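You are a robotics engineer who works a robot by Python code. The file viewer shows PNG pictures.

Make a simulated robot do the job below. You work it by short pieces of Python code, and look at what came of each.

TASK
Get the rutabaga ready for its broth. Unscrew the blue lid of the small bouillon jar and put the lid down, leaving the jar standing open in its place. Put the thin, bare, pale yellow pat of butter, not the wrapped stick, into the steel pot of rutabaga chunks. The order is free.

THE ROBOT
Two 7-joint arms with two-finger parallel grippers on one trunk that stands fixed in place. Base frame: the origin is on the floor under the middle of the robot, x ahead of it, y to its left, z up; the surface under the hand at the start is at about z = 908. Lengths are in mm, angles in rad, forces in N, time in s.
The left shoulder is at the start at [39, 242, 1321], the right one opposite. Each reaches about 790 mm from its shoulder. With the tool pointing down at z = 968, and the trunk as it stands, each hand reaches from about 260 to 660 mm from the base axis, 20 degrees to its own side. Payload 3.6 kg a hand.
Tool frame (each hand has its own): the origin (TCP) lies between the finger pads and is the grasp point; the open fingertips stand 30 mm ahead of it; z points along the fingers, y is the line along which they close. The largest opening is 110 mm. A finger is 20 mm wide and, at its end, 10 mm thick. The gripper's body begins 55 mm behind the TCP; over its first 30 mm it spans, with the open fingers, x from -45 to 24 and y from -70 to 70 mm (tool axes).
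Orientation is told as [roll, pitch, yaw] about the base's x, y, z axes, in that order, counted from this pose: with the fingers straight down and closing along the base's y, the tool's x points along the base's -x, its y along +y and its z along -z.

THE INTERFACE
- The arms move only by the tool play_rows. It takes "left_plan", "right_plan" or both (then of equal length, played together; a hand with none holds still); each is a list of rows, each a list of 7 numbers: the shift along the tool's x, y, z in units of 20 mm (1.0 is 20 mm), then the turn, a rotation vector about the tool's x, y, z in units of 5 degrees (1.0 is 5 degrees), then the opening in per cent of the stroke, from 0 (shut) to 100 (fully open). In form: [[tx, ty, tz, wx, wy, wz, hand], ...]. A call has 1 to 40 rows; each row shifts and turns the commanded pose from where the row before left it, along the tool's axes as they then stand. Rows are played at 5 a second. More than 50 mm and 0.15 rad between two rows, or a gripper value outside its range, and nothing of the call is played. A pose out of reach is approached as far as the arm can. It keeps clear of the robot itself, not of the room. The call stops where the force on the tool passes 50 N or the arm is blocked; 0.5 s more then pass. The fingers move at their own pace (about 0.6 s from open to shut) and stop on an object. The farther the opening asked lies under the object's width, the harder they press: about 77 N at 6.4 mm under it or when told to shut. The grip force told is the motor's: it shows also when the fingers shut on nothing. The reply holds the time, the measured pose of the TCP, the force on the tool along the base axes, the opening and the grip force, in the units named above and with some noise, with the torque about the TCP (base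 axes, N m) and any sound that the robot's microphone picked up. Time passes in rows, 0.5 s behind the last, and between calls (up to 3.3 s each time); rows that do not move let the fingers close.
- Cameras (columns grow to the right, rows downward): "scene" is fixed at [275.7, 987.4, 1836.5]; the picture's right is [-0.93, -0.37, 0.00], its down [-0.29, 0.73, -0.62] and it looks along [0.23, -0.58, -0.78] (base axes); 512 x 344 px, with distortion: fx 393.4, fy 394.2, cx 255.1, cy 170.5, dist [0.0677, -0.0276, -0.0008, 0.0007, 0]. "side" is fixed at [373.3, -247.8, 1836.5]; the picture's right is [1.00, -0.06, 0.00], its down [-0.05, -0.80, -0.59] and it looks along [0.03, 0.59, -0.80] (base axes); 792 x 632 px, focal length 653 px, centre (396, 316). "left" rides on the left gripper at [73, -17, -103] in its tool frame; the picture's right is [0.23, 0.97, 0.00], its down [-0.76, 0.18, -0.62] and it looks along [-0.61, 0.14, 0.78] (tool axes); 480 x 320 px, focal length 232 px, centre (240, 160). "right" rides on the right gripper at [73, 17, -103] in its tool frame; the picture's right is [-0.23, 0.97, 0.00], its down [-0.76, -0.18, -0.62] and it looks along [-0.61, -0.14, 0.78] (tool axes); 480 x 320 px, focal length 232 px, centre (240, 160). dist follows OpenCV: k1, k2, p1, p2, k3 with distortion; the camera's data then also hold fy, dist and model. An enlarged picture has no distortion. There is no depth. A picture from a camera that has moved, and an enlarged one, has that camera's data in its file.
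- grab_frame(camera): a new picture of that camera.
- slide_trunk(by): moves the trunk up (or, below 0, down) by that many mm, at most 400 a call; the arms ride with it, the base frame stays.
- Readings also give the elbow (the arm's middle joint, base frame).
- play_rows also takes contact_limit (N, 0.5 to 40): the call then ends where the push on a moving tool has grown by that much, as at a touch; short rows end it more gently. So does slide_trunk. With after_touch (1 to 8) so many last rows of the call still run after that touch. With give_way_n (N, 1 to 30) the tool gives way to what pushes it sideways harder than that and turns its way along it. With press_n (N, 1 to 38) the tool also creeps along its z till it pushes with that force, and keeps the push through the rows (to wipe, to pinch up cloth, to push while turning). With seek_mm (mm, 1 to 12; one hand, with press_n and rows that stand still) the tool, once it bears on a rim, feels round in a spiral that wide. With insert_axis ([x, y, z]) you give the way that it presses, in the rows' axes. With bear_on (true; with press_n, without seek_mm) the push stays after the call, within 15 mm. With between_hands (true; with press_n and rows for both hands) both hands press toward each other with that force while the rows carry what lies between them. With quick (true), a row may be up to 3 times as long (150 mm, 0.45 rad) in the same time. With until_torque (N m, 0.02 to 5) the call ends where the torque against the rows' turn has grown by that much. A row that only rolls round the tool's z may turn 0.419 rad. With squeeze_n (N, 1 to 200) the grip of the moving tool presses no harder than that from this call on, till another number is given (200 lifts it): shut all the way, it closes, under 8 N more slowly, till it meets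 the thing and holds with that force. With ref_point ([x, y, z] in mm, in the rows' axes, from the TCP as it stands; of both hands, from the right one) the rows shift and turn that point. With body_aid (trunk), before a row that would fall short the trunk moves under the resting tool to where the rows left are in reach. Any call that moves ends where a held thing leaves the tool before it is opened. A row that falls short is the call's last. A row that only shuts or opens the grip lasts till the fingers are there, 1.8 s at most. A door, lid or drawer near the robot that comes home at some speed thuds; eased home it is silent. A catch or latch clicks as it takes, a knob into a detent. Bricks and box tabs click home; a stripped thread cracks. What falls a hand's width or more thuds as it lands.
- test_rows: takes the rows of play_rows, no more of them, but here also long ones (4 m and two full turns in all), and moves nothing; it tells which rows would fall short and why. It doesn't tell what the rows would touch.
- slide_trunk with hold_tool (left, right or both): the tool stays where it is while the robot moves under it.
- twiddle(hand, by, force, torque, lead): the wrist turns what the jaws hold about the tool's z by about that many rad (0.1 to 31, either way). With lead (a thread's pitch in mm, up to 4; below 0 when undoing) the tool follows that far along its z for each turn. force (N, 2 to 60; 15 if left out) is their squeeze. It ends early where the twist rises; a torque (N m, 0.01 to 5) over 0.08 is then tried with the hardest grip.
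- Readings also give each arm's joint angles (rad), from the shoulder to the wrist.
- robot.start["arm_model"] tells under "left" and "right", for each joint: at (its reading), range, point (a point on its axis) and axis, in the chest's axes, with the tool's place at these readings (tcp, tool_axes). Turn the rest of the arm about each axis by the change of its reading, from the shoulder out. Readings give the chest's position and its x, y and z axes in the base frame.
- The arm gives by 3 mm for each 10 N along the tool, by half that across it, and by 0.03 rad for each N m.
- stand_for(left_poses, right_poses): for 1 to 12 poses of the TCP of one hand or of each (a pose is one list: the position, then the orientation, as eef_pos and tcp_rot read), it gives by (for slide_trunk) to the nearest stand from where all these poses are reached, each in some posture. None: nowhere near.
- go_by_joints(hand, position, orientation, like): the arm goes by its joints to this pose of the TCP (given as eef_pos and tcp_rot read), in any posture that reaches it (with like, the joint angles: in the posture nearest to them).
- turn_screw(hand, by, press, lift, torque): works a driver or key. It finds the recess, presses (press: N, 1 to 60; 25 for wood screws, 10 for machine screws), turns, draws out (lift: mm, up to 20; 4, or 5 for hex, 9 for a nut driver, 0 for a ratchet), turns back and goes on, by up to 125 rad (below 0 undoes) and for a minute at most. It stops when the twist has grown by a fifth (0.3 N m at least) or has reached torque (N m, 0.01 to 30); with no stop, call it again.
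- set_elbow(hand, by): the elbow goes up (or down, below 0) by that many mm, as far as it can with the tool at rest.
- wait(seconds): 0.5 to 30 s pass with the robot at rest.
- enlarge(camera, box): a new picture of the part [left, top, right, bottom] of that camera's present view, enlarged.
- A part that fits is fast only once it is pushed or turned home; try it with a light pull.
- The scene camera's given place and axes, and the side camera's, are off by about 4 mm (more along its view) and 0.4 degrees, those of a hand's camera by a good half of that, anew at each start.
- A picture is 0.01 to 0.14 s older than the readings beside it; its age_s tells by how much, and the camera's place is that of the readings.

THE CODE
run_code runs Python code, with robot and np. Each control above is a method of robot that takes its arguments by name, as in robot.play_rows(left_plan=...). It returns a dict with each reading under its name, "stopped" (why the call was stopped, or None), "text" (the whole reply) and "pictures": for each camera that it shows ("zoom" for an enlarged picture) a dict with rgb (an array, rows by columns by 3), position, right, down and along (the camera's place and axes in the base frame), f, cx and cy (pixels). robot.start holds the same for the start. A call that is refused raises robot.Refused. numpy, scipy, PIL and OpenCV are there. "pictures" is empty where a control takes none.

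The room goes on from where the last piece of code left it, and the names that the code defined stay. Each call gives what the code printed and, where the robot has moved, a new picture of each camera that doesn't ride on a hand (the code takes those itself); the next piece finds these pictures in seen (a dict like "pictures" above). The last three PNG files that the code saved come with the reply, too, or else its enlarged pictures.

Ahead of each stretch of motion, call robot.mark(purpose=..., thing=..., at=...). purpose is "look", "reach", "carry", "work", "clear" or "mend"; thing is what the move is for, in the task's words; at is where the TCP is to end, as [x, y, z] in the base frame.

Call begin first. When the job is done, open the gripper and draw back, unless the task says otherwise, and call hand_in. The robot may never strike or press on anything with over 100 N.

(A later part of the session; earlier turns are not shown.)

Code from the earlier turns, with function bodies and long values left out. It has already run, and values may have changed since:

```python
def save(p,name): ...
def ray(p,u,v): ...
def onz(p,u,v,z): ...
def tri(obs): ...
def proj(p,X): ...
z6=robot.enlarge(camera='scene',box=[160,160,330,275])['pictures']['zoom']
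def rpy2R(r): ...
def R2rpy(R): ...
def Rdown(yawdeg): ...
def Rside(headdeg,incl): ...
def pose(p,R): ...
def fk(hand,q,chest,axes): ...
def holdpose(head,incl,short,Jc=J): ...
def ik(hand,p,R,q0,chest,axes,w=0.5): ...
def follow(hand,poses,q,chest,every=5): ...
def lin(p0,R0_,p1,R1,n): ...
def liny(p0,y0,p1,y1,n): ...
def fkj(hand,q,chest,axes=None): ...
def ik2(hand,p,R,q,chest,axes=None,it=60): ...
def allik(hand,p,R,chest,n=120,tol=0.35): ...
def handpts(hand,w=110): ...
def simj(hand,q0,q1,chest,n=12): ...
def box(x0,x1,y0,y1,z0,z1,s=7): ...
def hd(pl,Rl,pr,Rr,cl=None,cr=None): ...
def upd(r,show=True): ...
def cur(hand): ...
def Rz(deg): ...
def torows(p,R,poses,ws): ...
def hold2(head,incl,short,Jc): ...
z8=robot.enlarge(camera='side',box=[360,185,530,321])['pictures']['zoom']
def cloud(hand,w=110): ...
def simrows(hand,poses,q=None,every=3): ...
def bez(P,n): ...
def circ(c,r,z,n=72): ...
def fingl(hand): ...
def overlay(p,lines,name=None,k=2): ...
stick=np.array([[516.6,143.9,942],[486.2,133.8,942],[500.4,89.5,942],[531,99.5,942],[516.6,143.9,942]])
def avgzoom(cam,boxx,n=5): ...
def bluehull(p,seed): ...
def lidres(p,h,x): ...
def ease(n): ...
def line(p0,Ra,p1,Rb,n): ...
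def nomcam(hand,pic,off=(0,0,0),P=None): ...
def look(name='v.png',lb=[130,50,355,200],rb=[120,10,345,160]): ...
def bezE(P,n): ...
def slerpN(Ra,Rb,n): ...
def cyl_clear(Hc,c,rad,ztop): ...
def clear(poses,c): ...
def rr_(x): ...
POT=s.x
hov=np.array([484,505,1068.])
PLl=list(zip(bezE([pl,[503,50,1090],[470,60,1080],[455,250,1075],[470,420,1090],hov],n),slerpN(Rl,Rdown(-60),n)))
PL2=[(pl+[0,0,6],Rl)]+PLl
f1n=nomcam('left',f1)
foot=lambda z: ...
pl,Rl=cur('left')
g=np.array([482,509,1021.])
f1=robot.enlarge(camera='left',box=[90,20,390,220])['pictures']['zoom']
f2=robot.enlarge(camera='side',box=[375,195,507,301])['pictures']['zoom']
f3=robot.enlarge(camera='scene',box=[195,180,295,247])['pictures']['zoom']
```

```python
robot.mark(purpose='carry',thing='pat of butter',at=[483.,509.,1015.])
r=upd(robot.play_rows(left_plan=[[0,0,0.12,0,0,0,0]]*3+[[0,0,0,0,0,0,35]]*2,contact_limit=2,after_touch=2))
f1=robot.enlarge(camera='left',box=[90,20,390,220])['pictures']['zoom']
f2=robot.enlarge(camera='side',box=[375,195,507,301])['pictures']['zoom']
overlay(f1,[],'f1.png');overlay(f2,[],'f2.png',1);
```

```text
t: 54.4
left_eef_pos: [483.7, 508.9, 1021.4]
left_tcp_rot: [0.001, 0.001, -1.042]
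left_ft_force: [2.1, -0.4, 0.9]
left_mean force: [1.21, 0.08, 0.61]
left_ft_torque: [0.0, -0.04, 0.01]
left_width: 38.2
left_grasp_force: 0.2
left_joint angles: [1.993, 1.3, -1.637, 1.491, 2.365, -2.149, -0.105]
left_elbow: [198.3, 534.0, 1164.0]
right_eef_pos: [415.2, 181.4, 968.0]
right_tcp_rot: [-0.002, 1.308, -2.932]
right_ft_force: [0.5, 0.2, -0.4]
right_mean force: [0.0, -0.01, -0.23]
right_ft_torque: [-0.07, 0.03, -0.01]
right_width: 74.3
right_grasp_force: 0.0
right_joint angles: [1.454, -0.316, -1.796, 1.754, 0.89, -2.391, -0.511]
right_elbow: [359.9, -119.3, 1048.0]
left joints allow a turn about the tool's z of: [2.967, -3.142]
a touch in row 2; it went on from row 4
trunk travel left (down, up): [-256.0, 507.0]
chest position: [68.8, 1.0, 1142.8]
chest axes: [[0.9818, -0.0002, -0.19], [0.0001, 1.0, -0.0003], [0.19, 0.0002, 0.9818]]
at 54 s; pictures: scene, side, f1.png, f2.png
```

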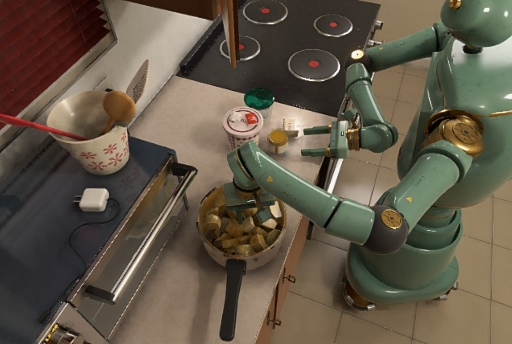

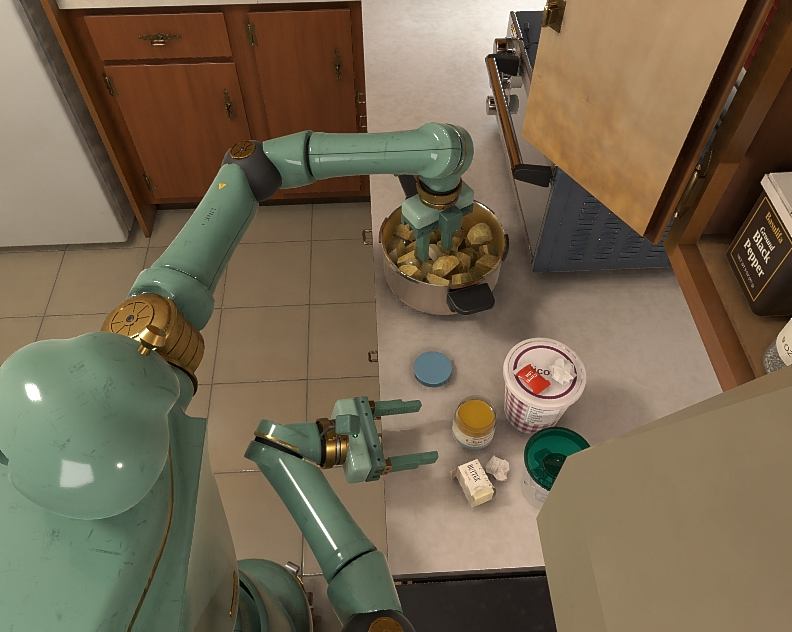

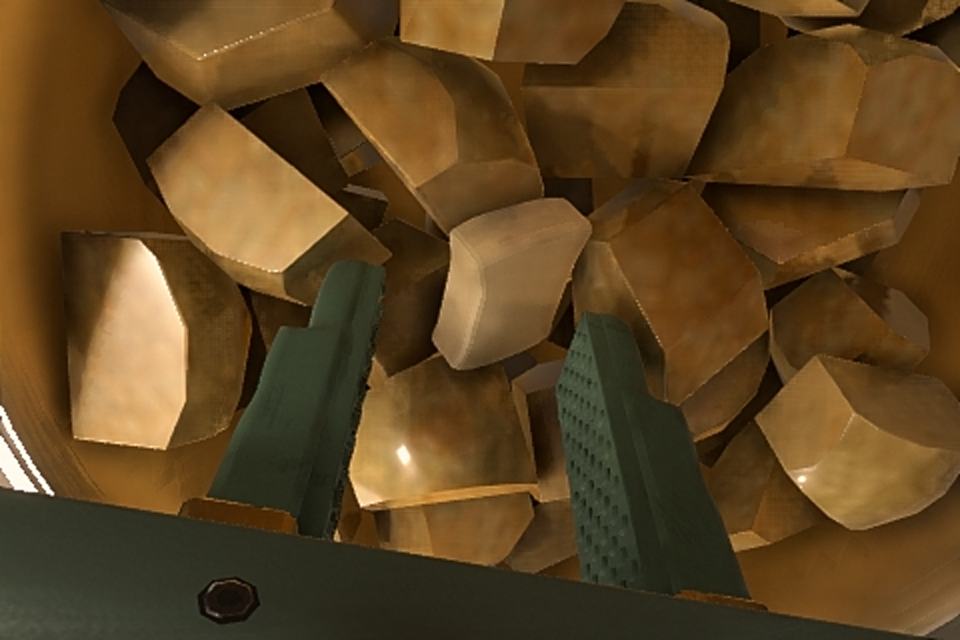

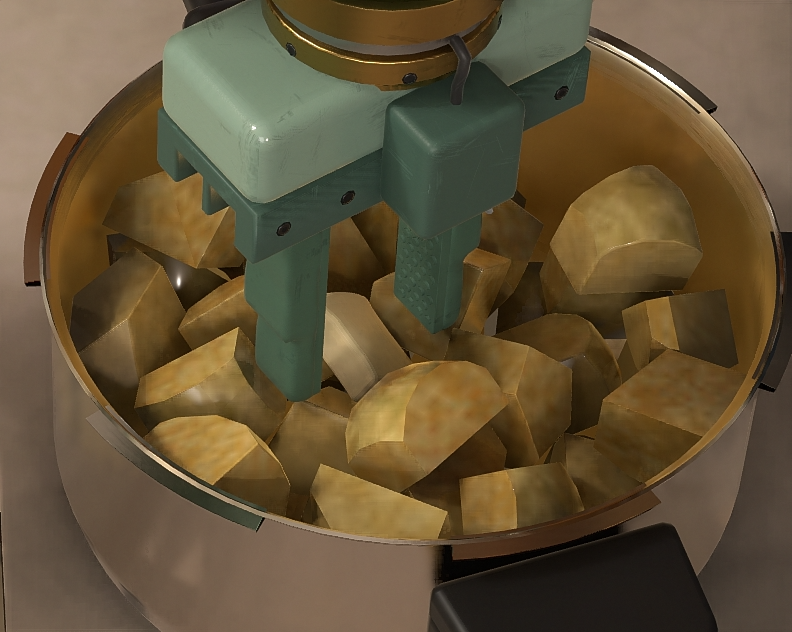

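```python
pl,Rl=cur('left');pr,Rr=cur('right')
n=9
endL=np.array([420,455,1140.]);endR=np.array([398,150,1040.])
PLl=[(p,Rl) for p in bezE([pl,pl+[0,0,100],endL],n)]
PRr=list(zip(bezE([pr,pr+[-8,-2,45],endR],n),slerpN(Rr,Rside(20,33)@Rz(180),n)))
rl=torows(pl,Rl,PLl,[38.5]*5+[110]*4);rr=torows(pr,Rr,PRr,[74]*4+[110]*5)
t=robot.test_rows(left_plan=rl,right_plan=rr)['text'];print(t)
simrows('left',PLl);simrows('right',PRr)
if 'every row' in t:
    robot.mark(purpose='clear',thing='steel pot',at=[float(a) for a in endL])
    r=upd(robot.play_rows(left_plan=rl,right_plan=rr))
    f1=robot.enlarge(camera='side',box=[385,325,635,525])['pictures']['zoom']
    f2=robot.enlarge(camera='side',box=[360,185,530,321])['pictures']['zoom']
    f3=robot.enlarge(camera='scene',box=[160,160,330,275])['pictures']['zoom']
    overlay(f1,[circ([518.3,200.5],31,979),stick],'f1.png',1);overlay(f2,[circ(POT,POT[3],POT[2])],'f2.png',1);overlay(f3,[],'f3.png')
```

```text
every row is in reach
2 [ 479.  505. 1068.] [ 2.11  1.27 -1.65  1.46  2.51 -2.33  0.02] err 0.0 el [ 202.  532. 1179.] wr [ 479.  505. 1258.]
5 [ 453.  483. 1121.] [ 2.32  1.28 -1.72  1.55  2.76 -2.56  0.29] err 0.0 el [ 191.  532. 1198.] wr [ 453.  482. 1311.]
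8 [ 420.  455. 1140.] [ 2.69  1.29 -2.06  1.71  2.86 -2.52  0.37] err 0.0 el [ 165.  536. 1219.] wr [ 420.  455. 1330.]
2 [411. 178. 992.] [ 1.49 -0.28 -1.69  1.84  1.01 -2.37 -0.6 ] err 0.0 el [ 368. -126. 1059.] wr [ 239.  133. 1060.]
5 [ 403.  165. 1022.] [ 1.51 -0.24 -1.54  1.93  1.18 -2.43 -0.66] err 0.0 el [ 375. -139. 1067.] wr [ 242.  115. 1108.]
8 [ 398.  150. 1040.] [ 1.52 -0.2  -1.43  2.    1.35 -2.48 -0.7 ] err 0.0 el [ 381. -152. 1072.] wr [ 248.   95. 1143.]
t: 56.6
left_eef_pos: [417.2, 454.9, 1139.4]
left_tcp_rot: [0.001, 0.001, -1.042]
left_ft_force: [-0.1, 0.7, 1.0]
left_ft_torque: [0.0, 0.01, -0.01]
left_width: 109.6
left_grasp_force: 0.1
left_joint angles: [2.707, 1.302, -2.084, 1.721, 2.862, -2.515, 0.365]
left_elbow: [161.8, 536.6, 1218.3]
right_eef_pos: [398.6, 147.9, 1041.7]
right_tcp_rot: [-0.002, 0.994, -2.792]
right_ft_force: [0.3, 0.2, 0.0]
right_ft_torque: [-0.01, 0.0, 0.01]
right_width: 110.2
right_grasp_force: 0.2
right_joint angles: [1.518, -0.19, -1.426, 2.012, 1.354, -2.478, -0.705]
right_elbow: [382.1, -153.9, 1070.9]
left joints allow a turn about the tool's z of: [3.316, -2.793]
right joints allow a turn about the tool's z of: [2.269, -2.443]
trunk travel left (down, up): [-256.0, 507.0]
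chest position: [67.8, 1.0, 1143.6]
chest axes: [[0.982, 0.0, -0.1891], [0.0, 1.0, -0.0001], [0.1891, 0.0001, 0.982]]
at 57 s; pictures: scene, side, f1.png, f2.png, f3.png
```

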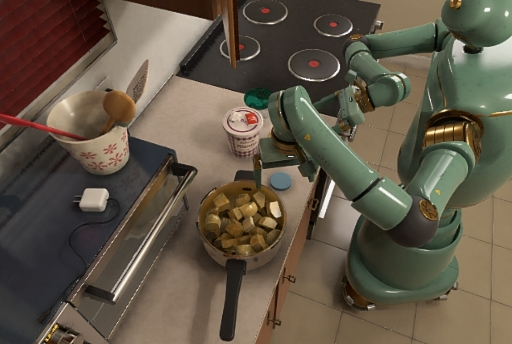

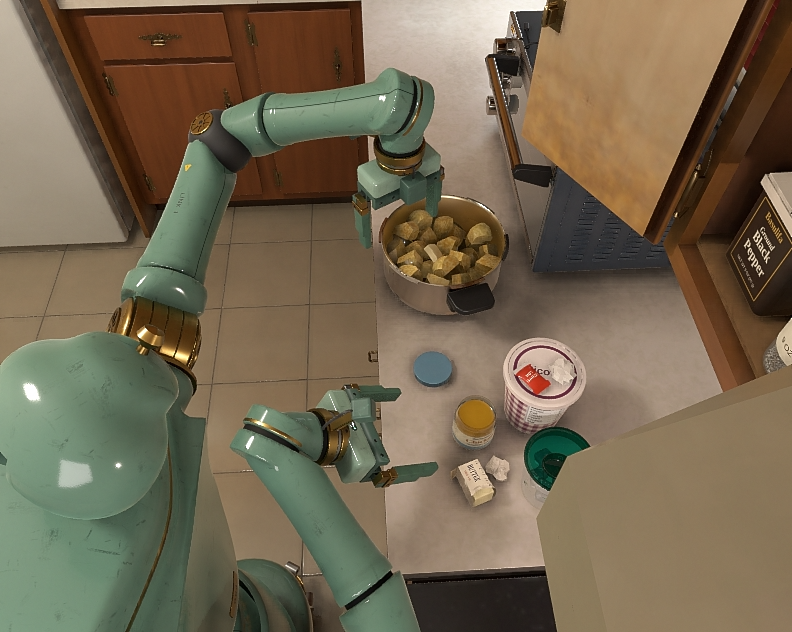

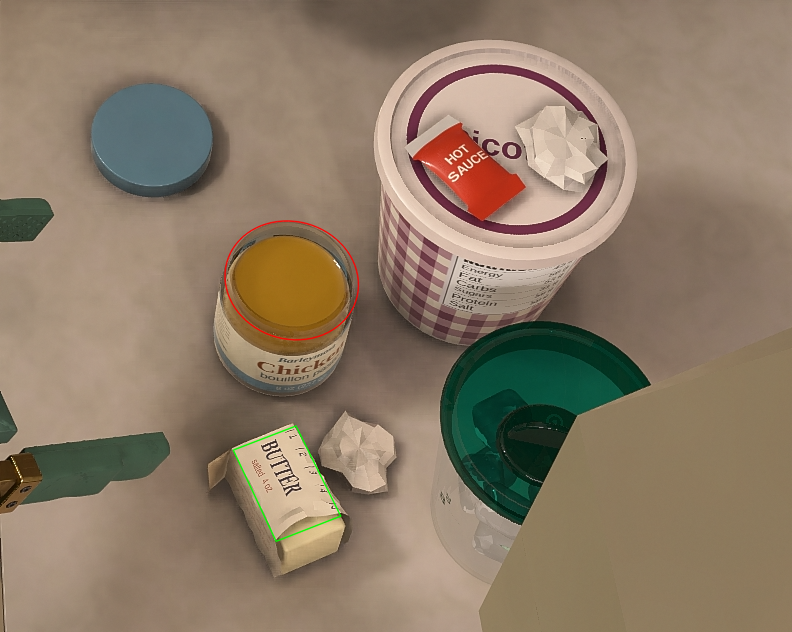

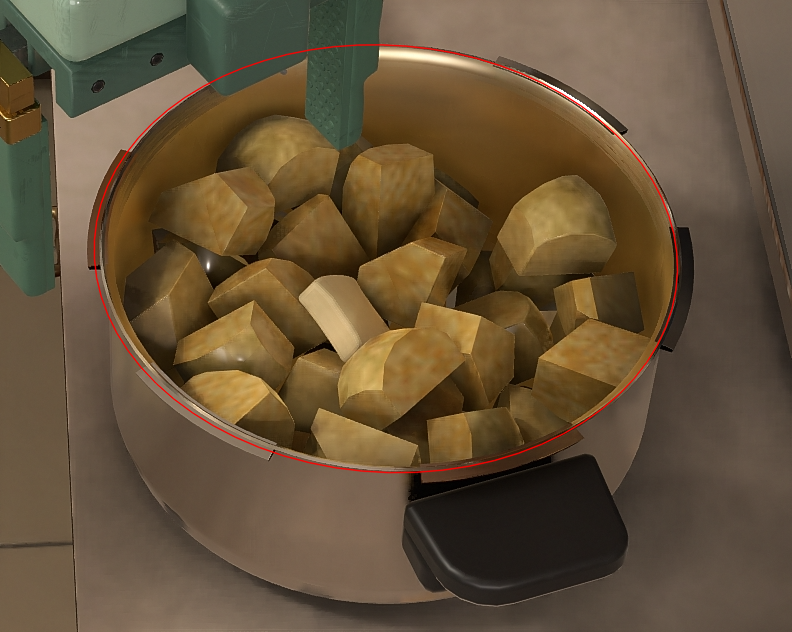

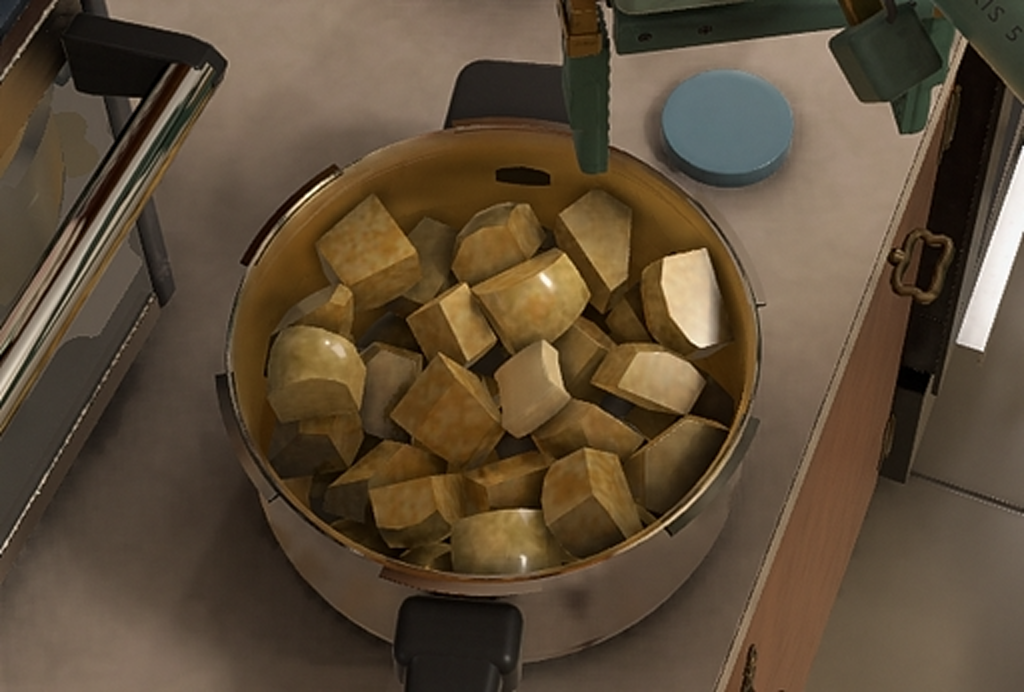

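Request:
hand_in()

```text
Handed in.
```

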